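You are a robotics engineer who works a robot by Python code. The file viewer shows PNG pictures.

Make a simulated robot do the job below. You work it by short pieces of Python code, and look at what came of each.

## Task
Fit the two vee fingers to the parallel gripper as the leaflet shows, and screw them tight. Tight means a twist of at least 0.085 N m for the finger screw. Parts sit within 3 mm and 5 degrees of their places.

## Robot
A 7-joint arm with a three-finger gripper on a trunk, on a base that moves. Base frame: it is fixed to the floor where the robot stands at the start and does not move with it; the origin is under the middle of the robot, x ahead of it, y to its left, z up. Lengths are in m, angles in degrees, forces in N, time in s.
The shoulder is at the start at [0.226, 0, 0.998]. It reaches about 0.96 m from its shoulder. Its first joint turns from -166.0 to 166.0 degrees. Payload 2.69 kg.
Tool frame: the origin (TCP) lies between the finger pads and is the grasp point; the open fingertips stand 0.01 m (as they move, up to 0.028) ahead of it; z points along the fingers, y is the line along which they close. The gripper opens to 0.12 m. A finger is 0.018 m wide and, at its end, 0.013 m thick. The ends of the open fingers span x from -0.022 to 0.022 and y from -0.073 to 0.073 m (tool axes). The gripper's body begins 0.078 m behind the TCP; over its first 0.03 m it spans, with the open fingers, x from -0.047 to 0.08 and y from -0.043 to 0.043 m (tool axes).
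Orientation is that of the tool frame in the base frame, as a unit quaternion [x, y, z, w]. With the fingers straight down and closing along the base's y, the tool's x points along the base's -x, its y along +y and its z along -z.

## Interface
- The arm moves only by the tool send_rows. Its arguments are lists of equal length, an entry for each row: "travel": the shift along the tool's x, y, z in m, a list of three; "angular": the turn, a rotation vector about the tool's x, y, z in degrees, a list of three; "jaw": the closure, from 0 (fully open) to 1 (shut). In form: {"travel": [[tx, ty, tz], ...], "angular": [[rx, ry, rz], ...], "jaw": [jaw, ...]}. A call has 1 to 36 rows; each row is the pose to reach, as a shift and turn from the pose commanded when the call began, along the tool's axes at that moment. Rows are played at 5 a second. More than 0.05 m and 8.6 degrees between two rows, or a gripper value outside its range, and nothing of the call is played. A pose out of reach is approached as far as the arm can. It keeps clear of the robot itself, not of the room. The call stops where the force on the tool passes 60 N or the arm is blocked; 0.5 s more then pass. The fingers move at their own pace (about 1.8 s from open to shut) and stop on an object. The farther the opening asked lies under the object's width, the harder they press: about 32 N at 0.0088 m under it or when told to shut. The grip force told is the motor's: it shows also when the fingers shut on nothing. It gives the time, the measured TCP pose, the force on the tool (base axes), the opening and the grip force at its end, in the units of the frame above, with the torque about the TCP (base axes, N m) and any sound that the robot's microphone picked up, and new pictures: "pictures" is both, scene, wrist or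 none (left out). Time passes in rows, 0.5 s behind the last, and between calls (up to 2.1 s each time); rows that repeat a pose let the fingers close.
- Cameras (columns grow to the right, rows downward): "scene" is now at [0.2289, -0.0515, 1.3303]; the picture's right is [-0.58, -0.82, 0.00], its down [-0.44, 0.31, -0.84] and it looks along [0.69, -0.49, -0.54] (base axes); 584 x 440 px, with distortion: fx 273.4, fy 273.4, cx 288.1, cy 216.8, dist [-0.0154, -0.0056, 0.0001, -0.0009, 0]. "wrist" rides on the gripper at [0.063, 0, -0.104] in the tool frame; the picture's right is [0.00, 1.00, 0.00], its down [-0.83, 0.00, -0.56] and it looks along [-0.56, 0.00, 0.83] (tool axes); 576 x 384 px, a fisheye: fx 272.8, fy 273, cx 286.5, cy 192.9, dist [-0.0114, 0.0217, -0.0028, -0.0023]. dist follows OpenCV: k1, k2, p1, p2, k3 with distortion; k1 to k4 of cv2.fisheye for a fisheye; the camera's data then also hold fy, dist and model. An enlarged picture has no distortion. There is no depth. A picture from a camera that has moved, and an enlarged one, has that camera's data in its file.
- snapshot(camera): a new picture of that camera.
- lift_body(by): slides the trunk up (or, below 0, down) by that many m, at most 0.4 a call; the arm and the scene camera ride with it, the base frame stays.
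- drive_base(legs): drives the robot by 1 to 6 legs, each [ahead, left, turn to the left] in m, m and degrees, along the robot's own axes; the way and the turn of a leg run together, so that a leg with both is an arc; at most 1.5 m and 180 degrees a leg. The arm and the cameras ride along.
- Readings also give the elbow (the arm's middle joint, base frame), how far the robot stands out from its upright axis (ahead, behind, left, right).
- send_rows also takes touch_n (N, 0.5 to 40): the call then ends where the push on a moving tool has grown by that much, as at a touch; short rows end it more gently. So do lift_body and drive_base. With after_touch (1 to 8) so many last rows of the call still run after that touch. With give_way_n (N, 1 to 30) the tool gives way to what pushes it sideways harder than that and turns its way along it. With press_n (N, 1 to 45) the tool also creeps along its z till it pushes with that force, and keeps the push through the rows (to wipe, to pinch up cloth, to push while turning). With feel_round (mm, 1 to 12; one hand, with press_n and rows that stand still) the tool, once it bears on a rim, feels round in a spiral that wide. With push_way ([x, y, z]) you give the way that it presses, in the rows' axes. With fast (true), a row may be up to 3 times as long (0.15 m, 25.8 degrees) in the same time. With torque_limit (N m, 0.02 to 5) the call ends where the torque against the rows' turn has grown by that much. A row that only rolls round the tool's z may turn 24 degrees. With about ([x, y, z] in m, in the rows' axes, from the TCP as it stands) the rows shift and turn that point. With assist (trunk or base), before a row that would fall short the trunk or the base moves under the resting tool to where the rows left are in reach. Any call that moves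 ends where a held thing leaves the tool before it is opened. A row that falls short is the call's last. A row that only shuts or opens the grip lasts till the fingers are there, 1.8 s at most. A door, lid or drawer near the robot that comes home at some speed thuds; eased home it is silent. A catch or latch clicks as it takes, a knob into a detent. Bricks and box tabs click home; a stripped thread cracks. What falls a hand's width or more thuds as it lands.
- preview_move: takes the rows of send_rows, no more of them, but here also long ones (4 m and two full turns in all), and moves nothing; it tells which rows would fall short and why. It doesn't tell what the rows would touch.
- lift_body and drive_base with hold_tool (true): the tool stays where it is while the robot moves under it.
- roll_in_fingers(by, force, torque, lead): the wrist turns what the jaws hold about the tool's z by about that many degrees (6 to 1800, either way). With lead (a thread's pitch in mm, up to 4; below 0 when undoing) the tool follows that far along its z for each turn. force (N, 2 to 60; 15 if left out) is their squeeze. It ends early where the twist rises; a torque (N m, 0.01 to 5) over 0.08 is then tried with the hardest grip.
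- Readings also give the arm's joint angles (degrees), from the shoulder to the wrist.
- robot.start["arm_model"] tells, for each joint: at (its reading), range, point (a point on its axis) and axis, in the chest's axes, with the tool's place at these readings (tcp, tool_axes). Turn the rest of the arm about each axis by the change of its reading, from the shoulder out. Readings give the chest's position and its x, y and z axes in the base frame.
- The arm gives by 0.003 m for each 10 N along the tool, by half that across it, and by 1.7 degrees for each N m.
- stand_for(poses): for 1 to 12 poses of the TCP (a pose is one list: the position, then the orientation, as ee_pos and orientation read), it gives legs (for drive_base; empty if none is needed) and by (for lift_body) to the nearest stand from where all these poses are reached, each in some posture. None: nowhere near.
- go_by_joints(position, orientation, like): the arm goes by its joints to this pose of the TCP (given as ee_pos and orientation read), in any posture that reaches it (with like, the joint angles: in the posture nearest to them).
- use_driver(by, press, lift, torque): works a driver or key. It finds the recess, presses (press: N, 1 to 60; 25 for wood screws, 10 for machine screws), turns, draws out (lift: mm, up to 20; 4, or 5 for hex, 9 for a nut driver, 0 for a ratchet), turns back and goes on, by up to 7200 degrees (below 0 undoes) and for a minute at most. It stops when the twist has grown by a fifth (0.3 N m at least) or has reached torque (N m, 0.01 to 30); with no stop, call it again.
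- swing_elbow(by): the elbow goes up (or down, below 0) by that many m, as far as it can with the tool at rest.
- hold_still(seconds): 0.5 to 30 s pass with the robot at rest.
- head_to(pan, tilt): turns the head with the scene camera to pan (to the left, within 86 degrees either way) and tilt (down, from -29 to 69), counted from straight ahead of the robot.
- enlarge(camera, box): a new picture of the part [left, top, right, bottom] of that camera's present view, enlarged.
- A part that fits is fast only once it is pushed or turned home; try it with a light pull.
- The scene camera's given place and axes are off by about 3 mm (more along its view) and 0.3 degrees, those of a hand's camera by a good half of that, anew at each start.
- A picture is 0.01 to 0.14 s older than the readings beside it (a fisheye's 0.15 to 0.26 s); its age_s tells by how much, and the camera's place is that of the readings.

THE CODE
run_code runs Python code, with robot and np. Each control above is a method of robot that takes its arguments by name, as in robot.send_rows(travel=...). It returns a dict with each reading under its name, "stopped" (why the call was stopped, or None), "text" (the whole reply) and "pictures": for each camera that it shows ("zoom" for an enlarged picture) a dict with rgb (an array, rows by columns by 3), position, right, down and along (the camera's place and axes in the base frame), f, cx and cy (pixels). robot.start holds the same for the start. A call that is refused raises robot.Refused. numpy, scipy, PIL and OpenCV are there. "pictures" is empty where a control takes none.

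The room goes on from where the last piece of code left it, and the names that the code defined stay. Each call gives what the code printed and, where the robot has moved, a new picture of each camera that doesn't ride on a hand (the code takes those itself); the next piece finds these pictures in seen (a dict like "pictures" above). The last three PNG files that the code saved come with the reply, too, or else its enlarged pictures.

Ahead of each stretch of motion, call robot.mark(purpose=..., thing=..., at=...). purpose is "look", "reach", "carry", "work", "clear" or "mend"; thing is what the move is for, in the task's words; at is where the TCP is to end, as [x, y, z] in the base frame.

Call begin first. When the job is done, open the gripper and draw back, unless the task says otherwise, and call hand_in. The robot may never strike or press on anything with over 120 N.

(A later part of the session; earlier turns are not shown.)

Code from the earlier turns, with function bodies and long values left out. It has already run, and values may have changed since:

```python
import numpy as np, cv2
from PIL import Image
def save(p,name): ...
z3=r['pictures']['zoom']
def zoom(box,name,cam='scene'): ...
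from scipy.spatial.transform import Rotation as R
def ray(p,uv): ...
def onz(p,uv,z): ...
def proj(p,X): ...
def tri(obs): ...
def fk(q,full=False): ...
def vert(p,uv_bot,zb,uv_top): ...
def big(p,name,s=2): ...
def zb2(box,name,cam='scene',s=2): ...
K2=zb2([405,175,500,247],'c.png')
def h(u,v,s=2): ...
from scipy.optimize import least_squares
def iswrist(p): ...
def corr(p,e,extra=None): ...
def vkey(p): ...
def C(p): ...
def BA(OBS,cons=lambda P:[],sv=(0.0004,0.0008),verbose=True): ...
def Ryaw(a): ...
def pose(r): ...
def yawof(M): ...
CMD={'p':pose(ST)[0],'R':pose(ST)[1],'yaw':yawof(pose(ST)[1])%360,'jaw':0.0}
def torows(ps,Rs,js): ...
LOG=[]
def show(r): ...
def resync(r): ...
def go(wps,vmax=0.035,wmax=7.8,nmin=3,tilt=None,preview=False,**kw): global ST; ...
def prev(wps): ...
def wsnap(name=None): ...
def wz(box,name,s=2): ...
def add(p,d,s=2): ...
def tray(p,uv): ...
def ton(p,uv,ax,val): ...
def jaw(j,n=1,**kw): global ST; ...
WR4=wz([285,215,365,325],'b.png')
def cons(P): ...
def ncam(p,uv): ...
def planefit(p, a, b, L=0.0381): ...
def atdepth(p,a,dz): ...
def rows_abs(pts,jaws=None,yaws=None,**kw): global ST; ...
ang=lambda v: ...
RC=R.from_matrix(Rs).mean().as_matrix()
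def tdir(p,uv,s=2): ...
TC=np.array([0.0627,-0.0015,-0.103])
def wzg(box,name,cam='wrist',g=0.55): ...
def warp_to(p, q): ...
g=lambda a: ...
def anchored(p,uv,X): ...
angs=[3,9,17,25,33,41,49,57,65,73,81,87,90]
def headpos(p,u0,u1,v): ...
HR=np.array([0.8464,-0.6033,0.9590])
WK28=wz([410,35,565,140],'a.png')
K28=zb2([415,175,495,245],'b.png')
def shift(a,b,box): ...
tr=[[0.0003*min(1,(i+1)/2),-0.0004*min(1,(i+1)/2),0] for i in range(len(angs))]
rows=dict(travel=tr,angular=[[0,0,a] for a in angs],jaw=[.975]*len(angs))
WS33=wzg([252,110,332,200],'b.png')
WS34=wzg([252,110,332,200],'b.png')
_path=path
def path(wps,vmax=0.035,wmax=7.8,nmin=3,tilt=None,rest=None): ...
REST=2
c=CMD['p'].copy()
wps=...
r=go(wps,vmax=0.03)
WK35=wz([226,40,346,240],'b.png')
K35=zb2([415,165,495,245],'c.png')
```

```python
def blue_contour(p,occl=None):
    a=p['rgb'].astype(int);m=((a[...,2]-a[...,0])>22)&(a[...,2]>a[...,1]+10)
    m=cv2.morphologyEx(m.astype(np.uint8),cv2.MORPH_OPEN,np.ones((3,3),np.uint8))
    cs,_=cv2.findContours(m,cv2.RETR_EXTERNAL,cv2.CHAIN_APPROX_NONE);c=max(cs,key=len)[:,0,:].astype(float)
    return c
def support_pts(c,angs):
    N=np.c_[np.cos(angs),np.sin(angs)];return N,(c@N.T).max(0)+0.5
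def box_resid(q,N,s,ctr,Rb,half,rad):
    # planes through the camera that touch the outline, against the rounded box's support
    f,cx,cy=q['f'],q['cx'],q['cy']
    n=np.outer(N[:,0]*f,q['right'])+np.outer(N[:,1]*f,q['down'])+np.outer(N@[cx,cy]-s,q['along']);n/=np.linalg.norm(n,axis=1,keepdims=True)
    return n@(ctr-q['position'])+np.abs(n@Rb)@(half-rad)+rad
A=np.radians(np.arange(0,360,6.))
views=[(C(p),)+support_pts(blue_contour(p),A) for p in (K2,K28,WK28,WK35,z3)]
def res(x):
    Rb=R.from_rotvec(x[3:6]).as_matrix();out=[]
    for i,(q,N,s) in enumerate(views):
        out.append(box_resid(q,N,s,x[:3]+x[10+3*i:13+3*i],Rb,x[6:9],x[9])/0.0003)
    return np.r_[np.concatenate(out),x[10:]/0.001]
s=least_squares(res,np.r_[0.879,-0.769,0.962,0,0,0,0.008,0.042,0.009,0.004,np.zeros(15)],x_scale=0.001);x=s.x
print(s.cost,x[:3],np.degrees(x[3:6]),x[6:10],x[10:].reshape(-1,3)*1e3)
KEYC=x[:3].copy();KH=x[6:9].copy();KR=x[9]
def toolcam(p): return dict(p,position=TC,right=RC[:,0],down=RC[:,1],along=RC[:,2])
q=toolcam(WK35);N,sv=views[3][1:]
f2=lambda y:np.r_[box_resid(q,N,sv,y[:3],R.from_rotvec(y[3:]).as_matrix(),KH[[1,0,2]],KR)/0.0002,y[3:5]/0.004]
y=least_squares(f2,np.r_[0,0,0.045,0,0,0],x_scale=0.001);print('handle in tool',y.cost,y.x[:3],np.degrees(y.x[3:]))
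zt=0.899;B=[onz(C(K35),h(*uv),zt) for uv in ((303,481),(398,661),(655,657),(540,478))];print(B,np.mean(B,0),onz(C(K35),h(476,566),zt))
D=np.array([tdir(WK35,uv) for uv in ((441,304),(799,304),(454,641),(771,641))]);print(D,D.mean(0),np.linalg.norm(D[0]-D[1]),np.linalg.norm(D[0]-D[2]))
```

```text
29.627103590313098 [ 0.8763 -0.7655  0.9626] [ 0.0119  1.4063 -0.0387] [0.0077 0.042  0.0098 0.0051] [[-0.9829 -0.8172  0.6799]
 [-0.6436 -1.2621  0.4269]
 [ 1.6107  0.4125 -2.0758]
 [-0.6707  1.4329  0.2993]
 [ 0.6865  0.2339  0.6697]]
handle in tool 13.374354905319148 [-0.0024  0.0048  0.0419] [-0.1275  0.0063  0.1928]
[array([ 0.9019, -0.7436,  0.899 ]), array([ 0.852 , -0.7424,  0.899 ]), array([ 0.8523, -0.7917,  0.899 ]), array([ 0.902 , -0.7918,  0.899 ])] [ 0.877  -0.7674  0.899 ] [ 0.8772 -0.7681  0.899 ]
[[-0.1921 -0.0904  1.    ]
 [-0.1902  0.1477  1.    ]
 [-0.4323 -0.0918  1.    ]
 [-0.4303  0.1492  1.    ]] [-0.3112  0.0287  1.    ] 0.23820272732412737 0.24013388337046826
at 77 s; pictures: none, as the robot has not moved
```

```python
c=CMD['p'].copy()
r=go([(c+[-0.0046,0.0025,-0.02],269.9,.72),(c+[-0.0047,0.0025,-0.035],269.8,.77)],vmax=0.016)
WK36=wz([226,40,346,250],'b.png')
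def handle_in_tool(p,sel=None,prior=0.004):
    q=toolcam(p);N,sv=support_pts(blue_contour(p),A)
    if sel is not None: N,sv=N[sel],sv[sel]
    f2=lambda y:np.r_[box_resid(q,N,sv,y[:3],R.from_rotvec(y[3:]).as_matrix(),KH[[1,0,2]],KR)/0.0002,y[3:5]/prior]
    y=least_squares(f2,np.r_[0,0,0.01,0,0,0],x_scale=0.001);print('handle in tool',y.cost,y.x[:3],np.degrees(y.x[3:]));return y.x
hx=handle_in_tool(WK36)
```

```text
t 78.6 pos [ 0.8743 -0.7667  0.9722] yaw -90.32 z-axis [-0.0014 -0.0014 -1.    ] F [0.4, 0.7, 0.4] M [-0.02, 0.02, 0.0] open 0.0278 grip 0.0 q [-6.6, 109.6, 79.7, 84.2, 71.1, 101.6, 8.1] stopped None
mean force: [0.08, -0.06, 0.33]
joints allow a turn about the tool's z of: [160.0, -180.0]
cmd [ 0.8743 -0.7665  0.973 ] err mm [-0.  -0.2 -0.8]
handle in tool 7990.453876537924 [-0.0148 -0.0017  0.1159] [5.1133 8.5423 5.6283]
at 79 s; pictures: scene, b.png
```

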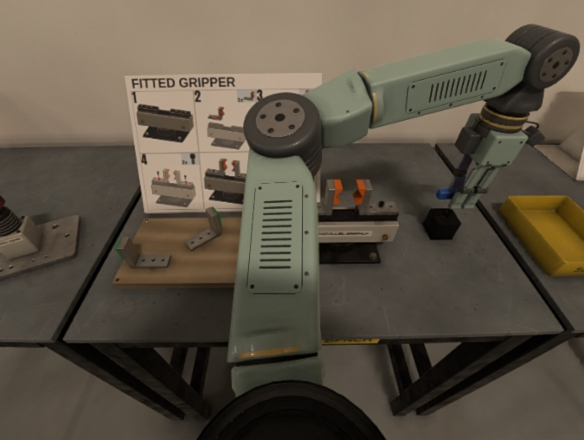

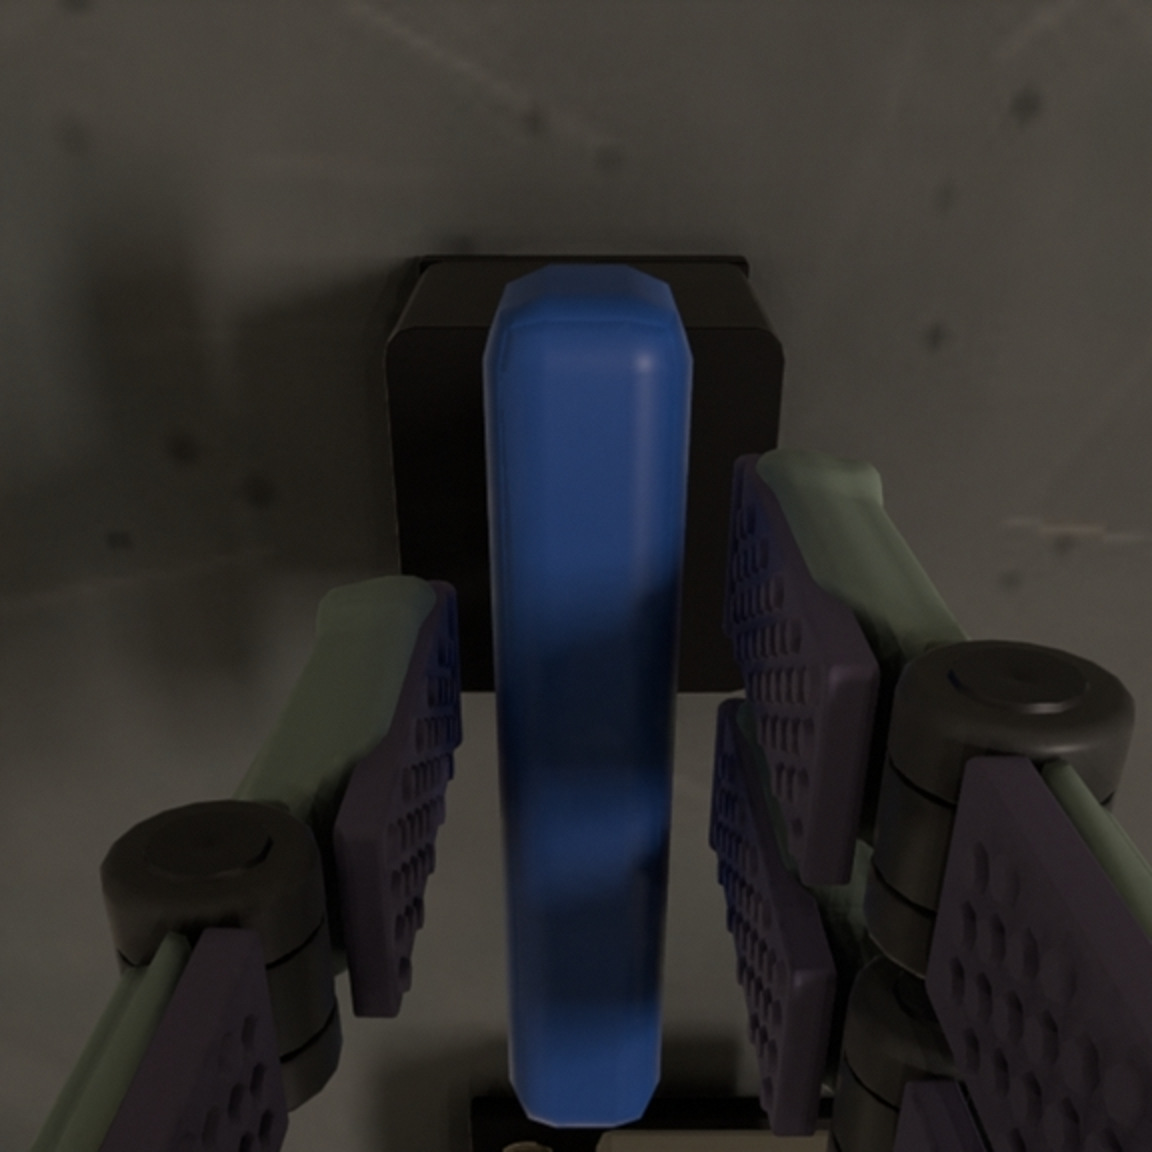

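```python
def handle_poly(p,poly,prior=0.004):
    q=toolcam(p);c=np.array([h(*uv) for uv in poly]);N,sv=support_pts(c,A);sv=sv-0.5
    f2=lambda y:np.r_[box_resid(q,N,sv,y[:3],R.from_rotvec(y[3:]).as_matrix(),KH[[1,0,2]],KR)/0.0002,y[3:5]/prior]
    y=least_squares(f2,np.r_[0,0,0.01,0,0,0],x_scale=0.001);print('handle in tool',y.cost,y.x[:3],np.degrees(y.x[3:]));return y.x
hx=handle_poly(WK36,[(556,265),(622,265),(670,287),(692,358),(661,1080),(642,1120),(612,1127),(560,1127),(530,1118),(510,1078),(484,358),(506,287)])
D=np.array([tdir(WK36,uv) for uv in ((383,326),(786,326),(406,691),(765,691))]);s_=np.linalg.norm(D[0]-D[1]);print(s_,np.linalg.norm(D[0]-D[2]),TC+D.mean(0)*0.0495/((s_+np.linalg.norm(D[0]-D[2]))/2))
```

```text
handle in tool 19.869309796354774 [ 0.0004 -0.0003  0.0076] [-0.056   0.1256 -0.5145]
0.28486845878619393 0.28636632367030956 [ 0.0006 -0.0002  0.0703]
at 79 s; pictures: none, as the robot has not moved
```

```python
r=jaw(1.0)
KEYPOSE=dict(p=CMD['p'].copy(),yaw=CMD['yaw'],read=pose(r)[0])
WK37=wz([226,40,346,250],'a.png')
robot.mark(purpose='carry',thing='hex key to the right finger screw',at=[0.8464,-0.6033,1.085])
c=CMD['p'].copy()
wps=[(c+[0,0,0.03],269.8,1),(c+[0,0,0.062],269.8,1),([0.868,-0.735,1.09],269.9,1),([0.853,-0.65,1.108],270,1),([0.8464,-0.6033,1.103],270,1)]
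Q=go(wps,vmax=0.028,preview=True);print(Q)
```

```text
t 79.6 pos [ 0.8743 -0.7667  0.9721] yaw -90.32 z-axis [-0.0014 -0.0014 -1.    ] F [-0.7, 0.2, 0.0] M [0.01, -0.01, 0.0] open 0.0161 grip 31.9 q [-6.6, 109.6, 79.7, 84.2, 71.1, 101.6, 8.1] stopped None
mean force: [0.01, 0.08, -0.03]
joints allow a turn about the tool's z of: [160.0, -180.0]
14 rows
every row is in reach
[[  0.8743  -0.7665   0.9818 269.8      1.    ]
 [  0.8743  -0.7665   0.9994 269.8      1.    ]
 [  0.8743  -0.7665   1.0258 269.8      1.    ]
 [  0.8736  -0.7632   1.0518 269.8128   1.    ]
 [  0.8711  -0.7508   1.0749 269.8566   1.    ]
 [  0.8673  -0.7313   1.0918 269.9075   1.    ]
 [  0.8627  -0.7067   1.1003 269.9498   1.    ]
 [  0.8582  -0.6812   1.1055 269.9821   1.    ]
 [  0.8538  -0.6553   1.1079 269.9994   1.    ]
 [  0.8499  -0.6292   1.107  270.       1.    ]
 [  0.8475  -0.6119   1.1047 270.       1.    ]
 [  0.8464  -0.6033   1.103  270.       1.    ]
 [  0.8464  -0.6033   1.103  270.       1.    ]
 [  0.8464  -0.6033   1.103  270.       1.    ]]
at 80 s; pictures: scene, a.png
```

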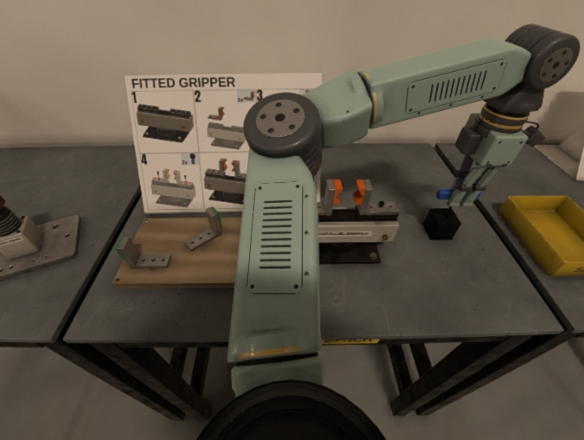

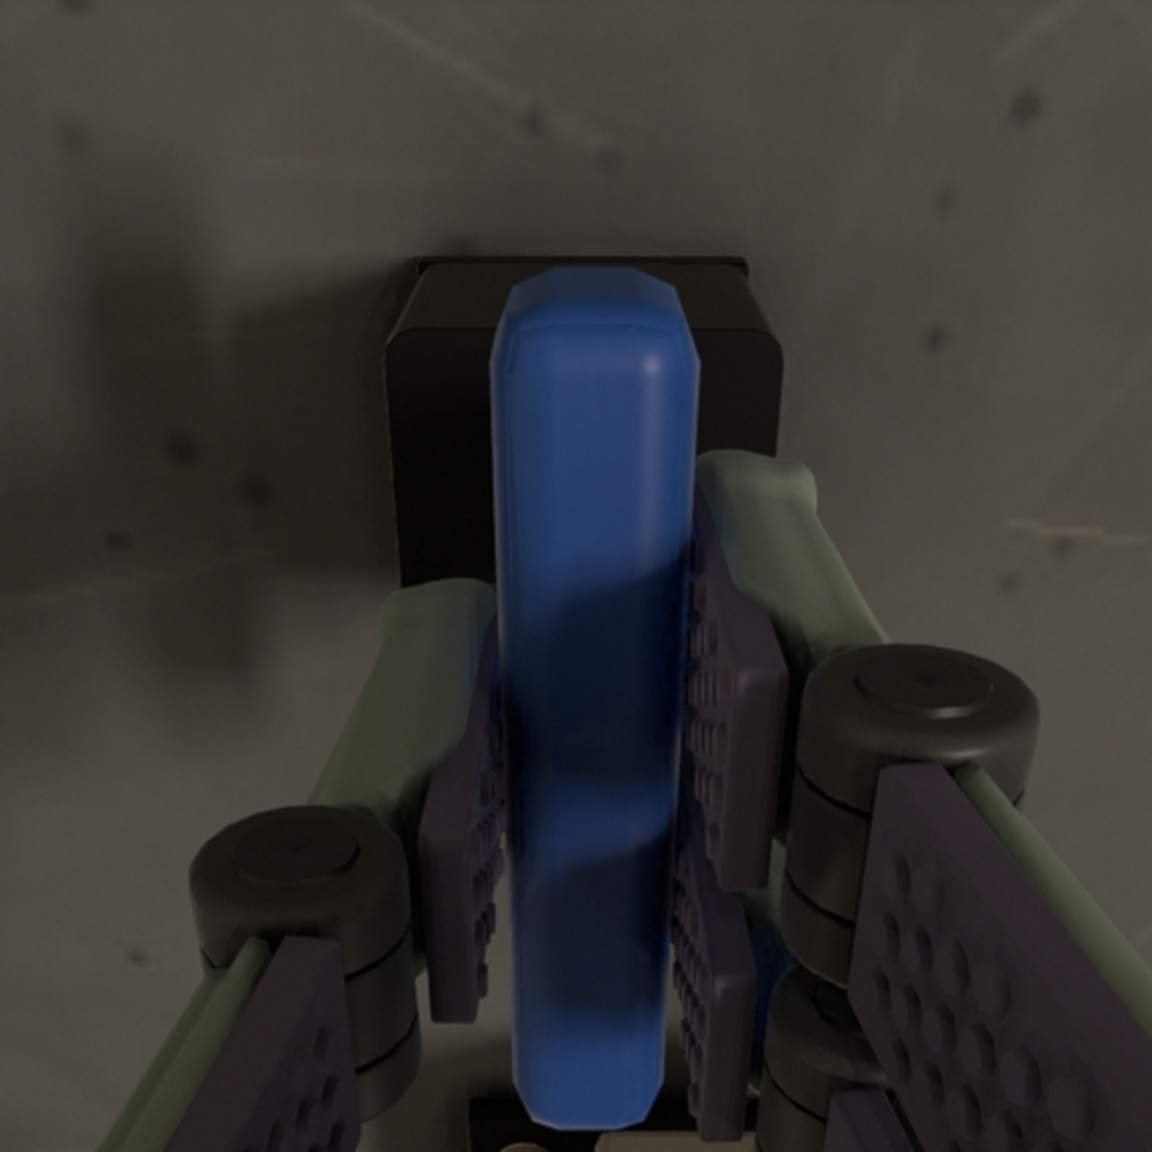

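```python
r=go(wps,vmax=0.028)
W38=wsnap('a.png')
G38=wzg([350,150,420,225],'b.png','scene')
WK38=wz([226,20,346,200],'c.png')
```

```text
t 82.5 pos [ 0.8459 -0.6013  1.1014] yaw -90.40 z-axis [ 0.  0. -1.] F [-0.1, -0.4, -0.6] M [0.03, -0.03, 0.0] open 0.0161 grip 31.8 q [-30.0, 116.3, 61.1, 92.6, 59.4, 114.3, 13.2] stopped None
mean force: [0.11, -0.12, -0.56]
joints allow a turn about the tool's z of: [160.0, -190.0]
cmd [ 0.8464 -0.6033  1.103 ] err mm [-0.5  2.  -1.6]
at 83 s; pictures: scene, a.png, b.png, c.png
```

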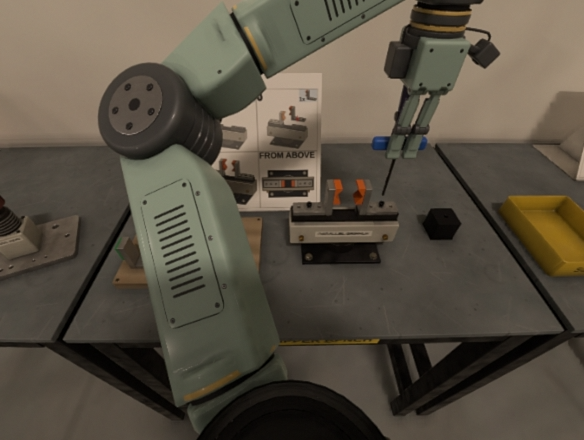

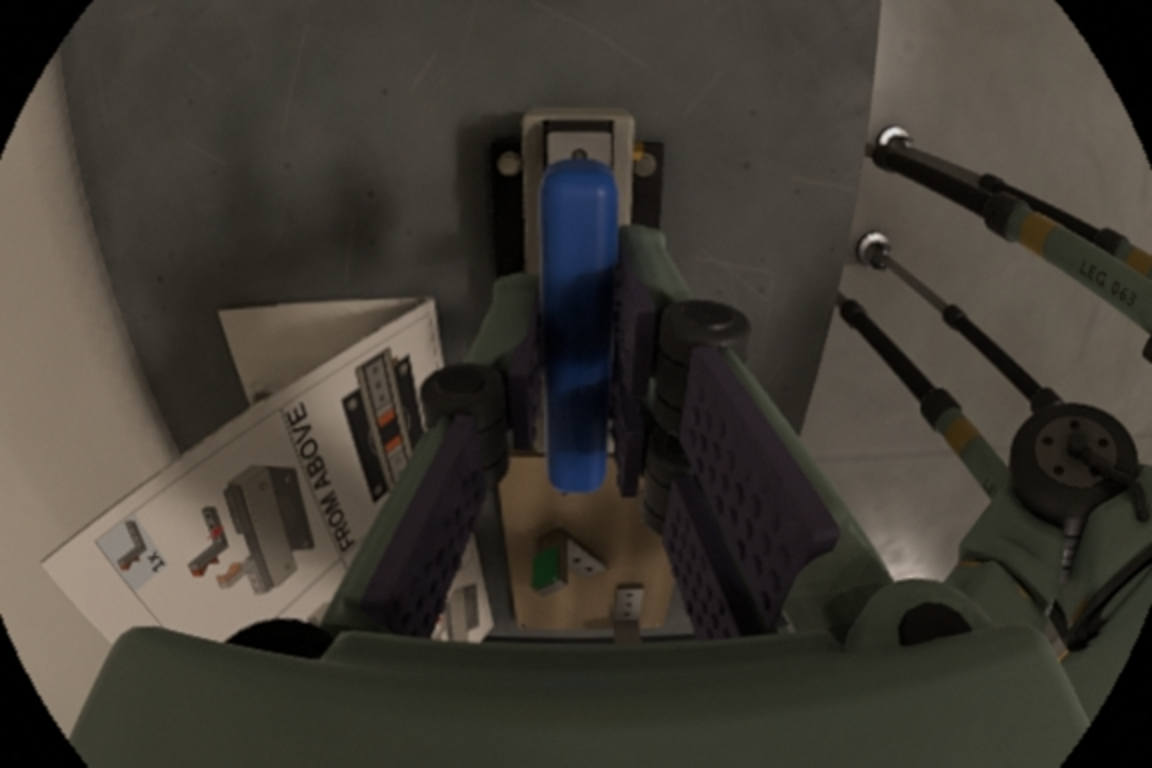

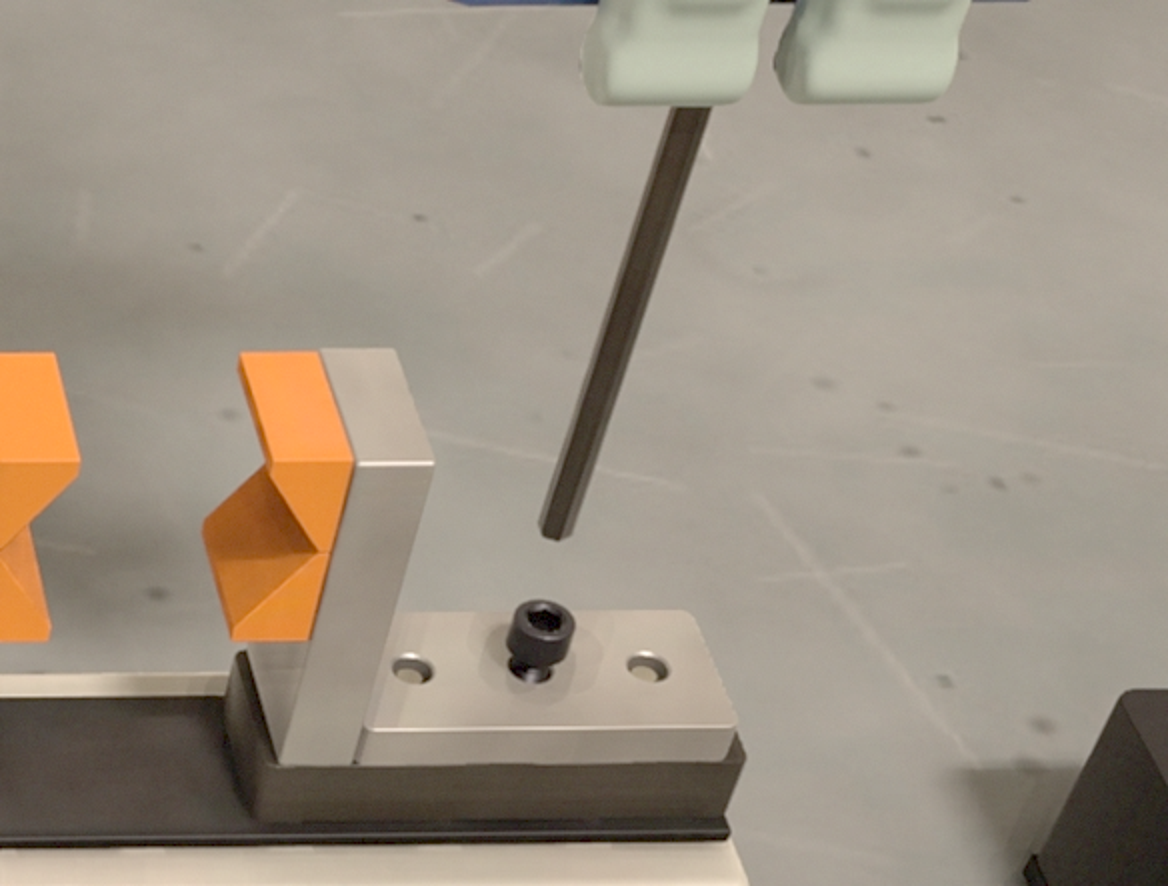

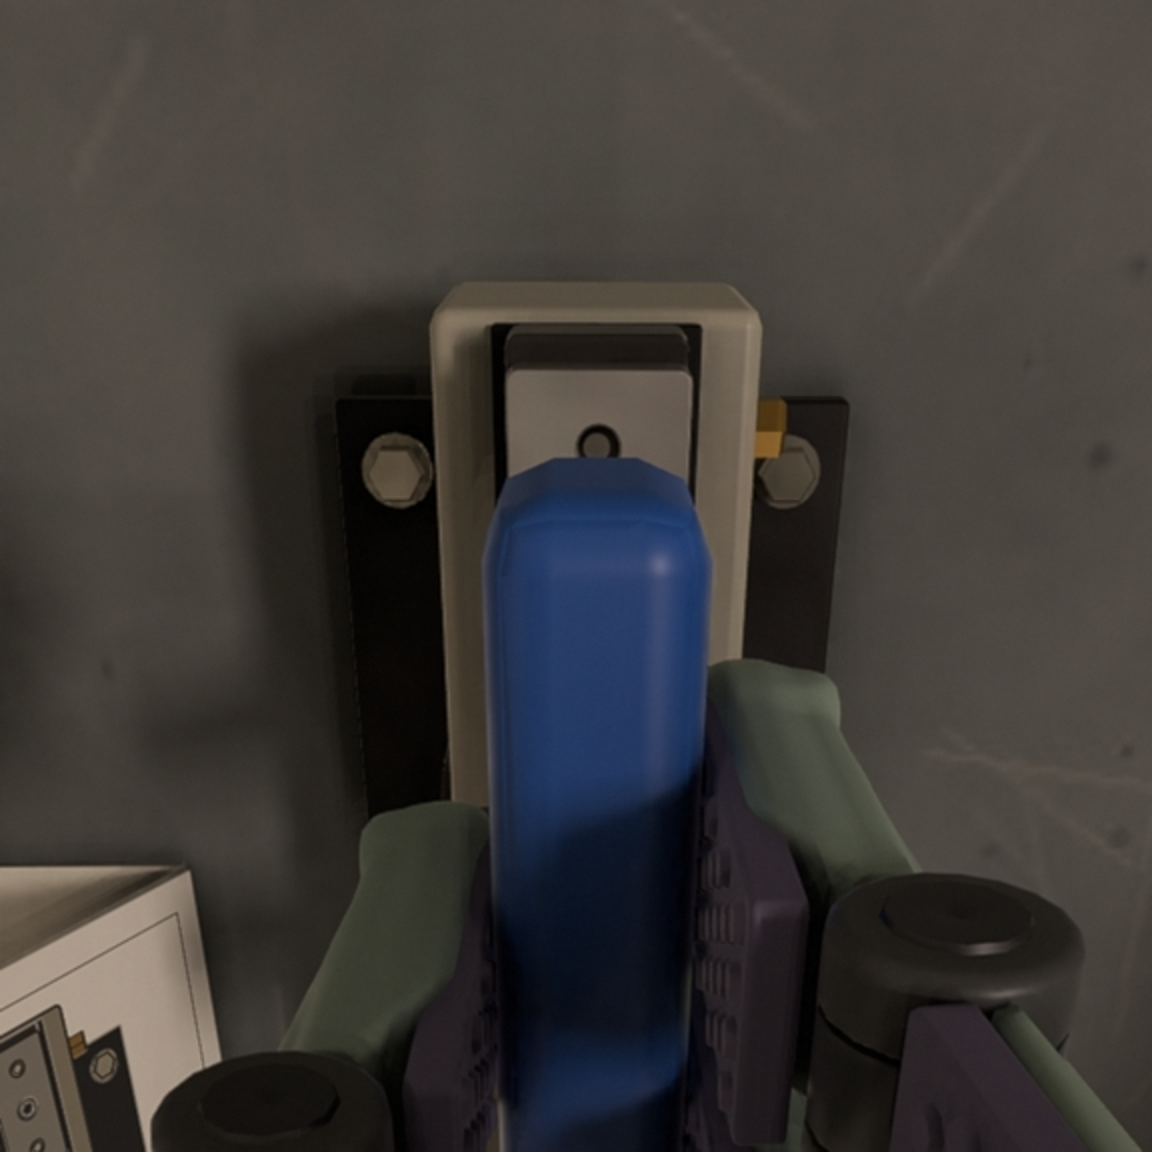

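```python
qs,e1=anchored(G38,(530,668),HR);print(e1)
print('pins',[(onz(qs,h(*uv),HR[2])-HR)*1e3 for uv in ((412,669),(648,667))])
o,d=ray(qs,h(544,618));head=o+d*(HR[0]-o[0])/d[0];print('head',(head-HR)*1e3)
dep=C(WK38)['position'][2]-HR[2];X=TC+tdir(WK38,(599,446))*dep;print(dep,'outer hole in tool',X,'screw in tool',X-[0.019,0,0])
for dx in (-0.001,0,0.001,0.002):
    o,d=ray(qs,h(556,528));tip=o+d*(HR[0]+dx-o[0])/d[0];o,d=ray(qs,h(690,108));up=o+d*(HR[0]+dx-o[0])/d[0];print(dx,'tip',(tip-HR)*1e3,'upper',(up-HR)*1e3)
```

```text
[0.6601 0.5213 0.4375]
pins [array([ 0.0817, 19.1443,  0.    ]), array([ -0.0817, -19.156 ,   0.    ])]
head [ 0.      0.3723 10.8685]
0.24499013921536006 outer hole in tool [0.0211 0.0018 0.142 ] screw in tool [0.0021 0.0018 0.142 ]
-0.001 tip [-1.      3.5546 30.5273] upper [ -1.       3.65   106.4092]
0 tip [ 0.      3.0809 29.6713] upper [  0.       3.1765 105.7543]
0.001 tip [ 1.      2.6071 28.8152] upper [  1.       2.703  105.0994]
0.002 tip [ 2.      2.1334 27.9592] upper [  2.       2.2295 104.4446]
at 83 s; pictures: none, as the robot has not moved
```

```python
c=CMD['p'].copy()
r=go([(c+[-0.0016,-0.0019,-0.012],270,1)],vmax=0.008)
G39=wzg([360,175,405,220],'b.png','scene')
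WK39=wz([246,40,326,130],'c.png')
```

```text
t 83.8 pos [ 0.8453 -0.6054  1.0898] yaw -90.24 z-axis [ 0.  0. -1.] F [-0.6, -0.4, -0.5] M [-0.01, -0.03, 0.01] open 0.0161 grip 31.9 q [-30.1, 115.5, 61.8, 94.3, 59.9, 113.1, 12.4] stopped None
mean force: [0.2, 0.16, -0.37]
joints allow a turn about the tool's z of: [160.0, -190.0]
cmd [ 0.8448 -0.6052  1.091 ] err mm [ 0.5 -0.2 -1.2]
at 84 s; pictures: scene, b.png, c.png
```

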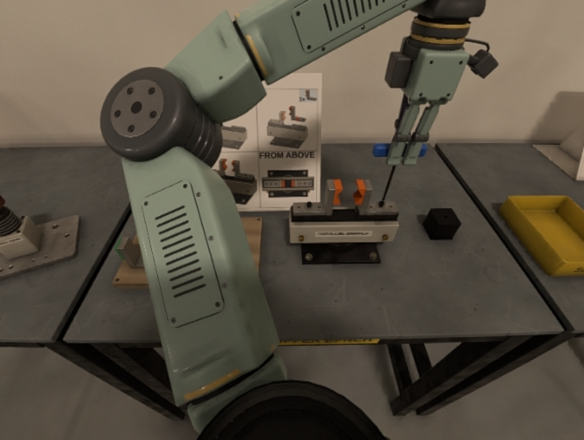

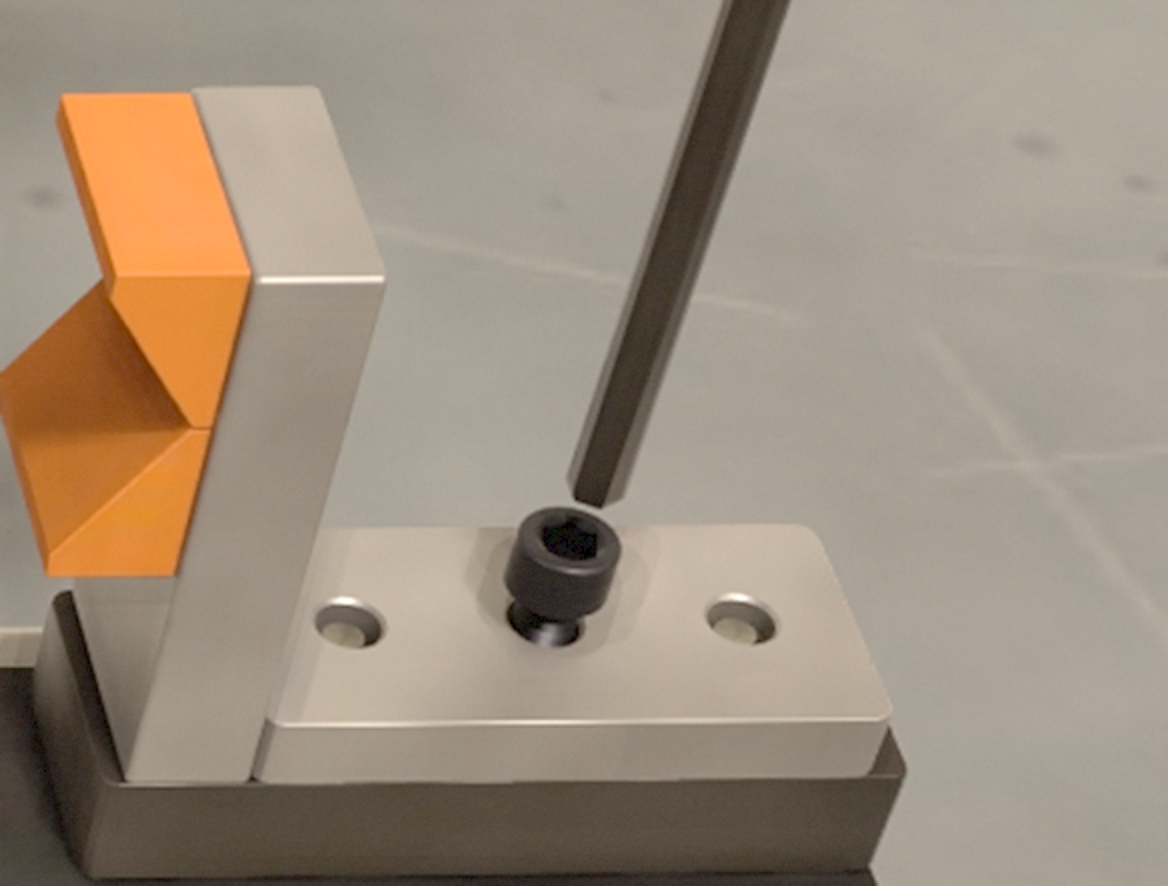

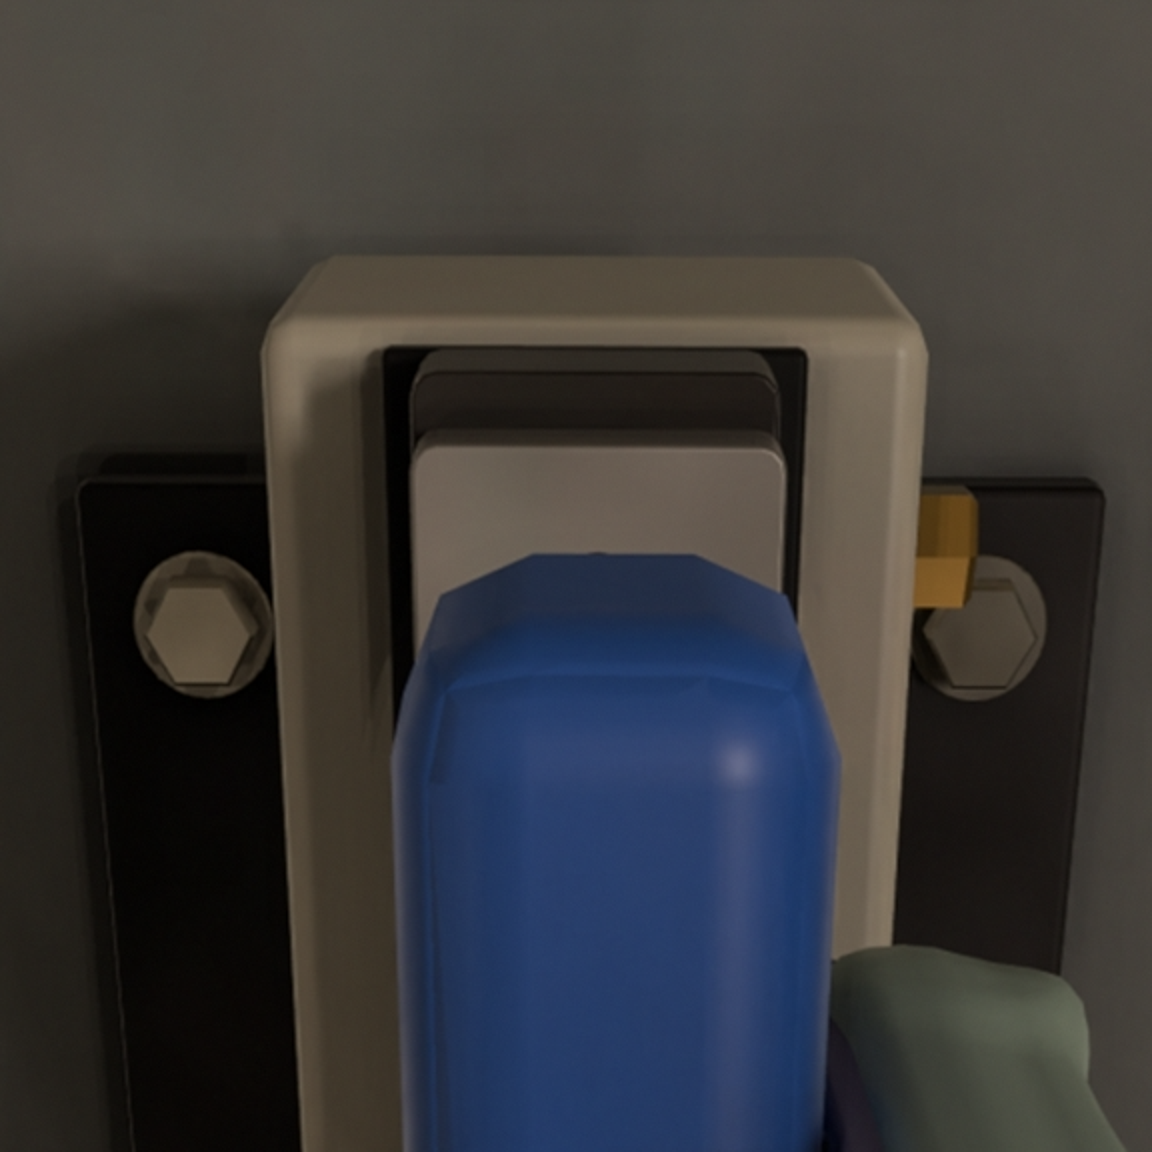

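```python
qs,e1=anchored(G39,(546,622),HR);print(e1)
o,d=ray(qs,h(569,540));head=o+d*(HR[0]-o[0])/d[0];print('head',(head-HR)*1e3)
dep=C(WK39)['position'][2]-HR[2];X=TC+tdir(WK39,(598,552))*dep;print(dep,'outer hole edge in tool',X,'screw in tool',X-[0.019+0.00365,0,0])
for dx in (-0.001,0,0.001):
    o,d=ray(qs,h(596,487));tip=o+d*(HR[0]+dx-o[0])/d[0];print(dx,'tip - head',(tip-head)*1e3)
```

```text
[0.729  0.537  0.5026]
head [ 0.      0.3656 10.6752]
0.2339910906265369 outer hole edge in tool [0.0216 0.     0.131 ] screw in tool [-0.0011  0.      0.131 ]
-0.001 tip - head [-1.     -0.4418  7.6084]
0 tip - head [ 0.     -0.9256  6.7193]
0.001 tip - head [ 1.     -1.4095  5.8302]
at 84 s; pictures: none, as the robot has not moved
```

```python
robot.mark(purpose='work',thing='right finger screw, tighten with the hex key',at=[0.846,-0.604,1.076])
r=robot.use_driver(by=2700,press=10,lift=5,torque=0.15);ST=r;LOG.append(r);show(r)
G40=wzg([360,175,405,220],'b.png','scene')
W40=wsnap('a.png')
```

```text
t 146.4 pos [ 0.8472 -0.6041  1.0846] yaw -106.42 z-axis [-0.0016  0.0088 -1.    ] F [0.2, -0.1, 0.7] M [0.01, -0.01, -0.01] open 0.0161 grip 32.1 q [-28.4, 112.6, 60.2, 94.4, 62.5, 115.8, 27.1] stopped the bit has found no recess
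mean force: [0.11, -0.01, 2.83]
turned: 0.0
stopped: the bit has found no recess
at 146 s; pictures: scene, b.png, a.png
```

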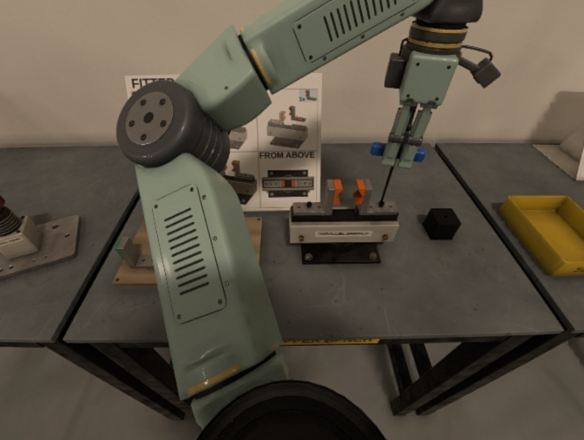

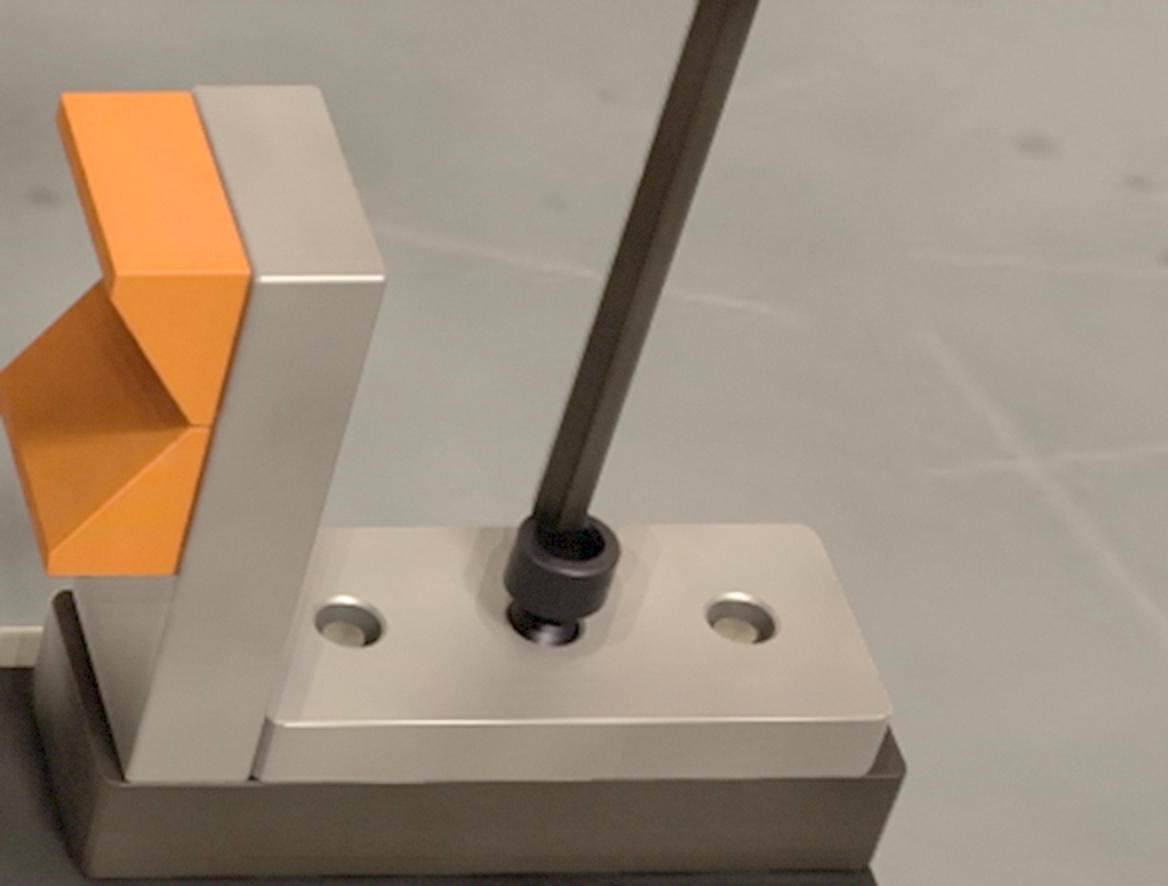

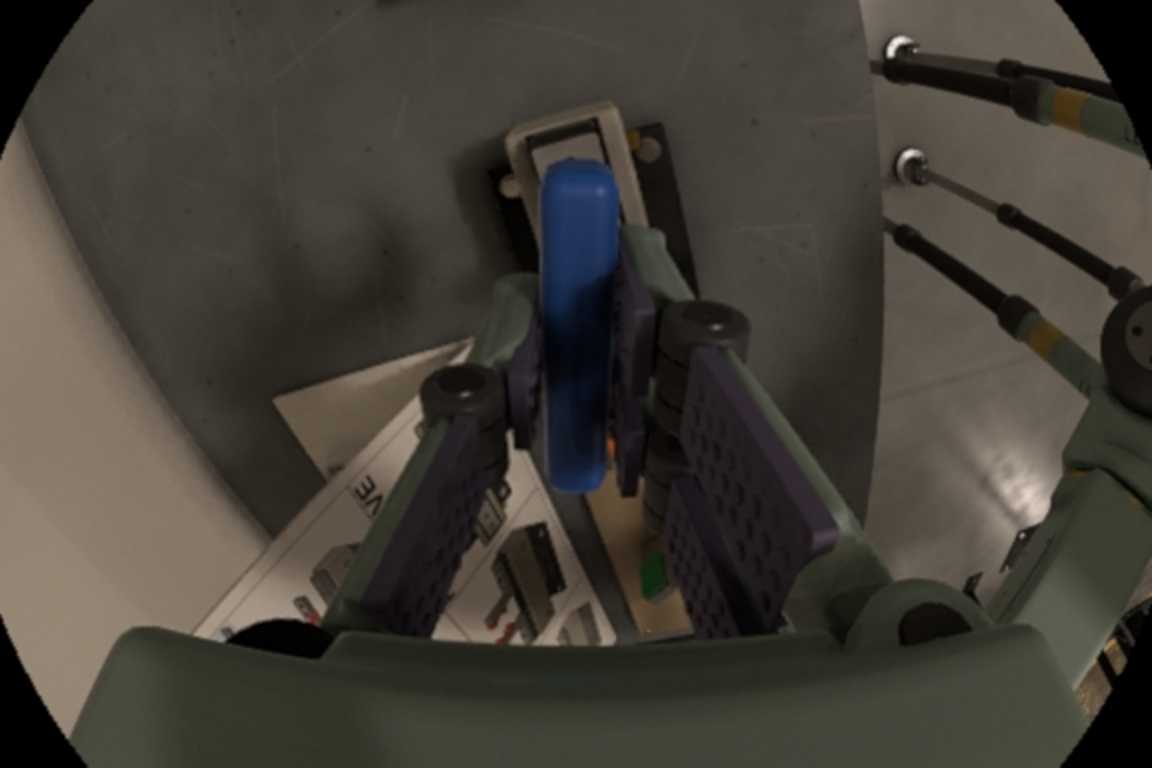

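```python
print(r['text'])
G41=wzg([372,194,392,212],'a.png','scene')
g=lambda a,top=110,gm=0.5:(np.clip(a/top,0,1)**gm*255).astype(np.uint8)
ims=[g(p['rgb'][225:335,225:345]) for p in (G39,G40)]
Image.fromarray(np.hstack(ims)).resize((1440,660),Image.BICUBIC).save('b.png')
WK41=wz([246,40,326,130],'c.png')
```

```text
time_s: 146.4
ee_pos: [0.8472, -0.6041, 1.0846]
orientation: [-0.599, 0.801, 0.004, 0.002]
ft_force: [0.2, -0.1, 0.7]
mean force: [0.11, -0.01, 2.83]
moment: [0.01, -0.01, -0.01]
opening: 0.0161
grip_force: 32.1
joint angles: [-28.4, 112.6, 60.2, 94.4, 62.5, 115.8, 27.1]
elbow: [0.7584, -0.299, 1.1507]
trunk travel left (down, up): [-0.574, 0.04]
robot x, y, heading: [0.2297, -0.4199, -1.0]
stands out: [0.669, 0.306, 0.306, 0.306]
chest position: [0.3554, -0.4206, 0.9967]
chest axes: [[0.9999, -0.0154, 0.0], [0.0154, 0.9999, -0.0001], [0.0, 0.0001, 1.0]]
head pan, tilt: [-0.1, 44.9]
turned: 0.0
stopped: the bit has found no recess
at 146 s; pictures: a.png, b.png, c.png
```

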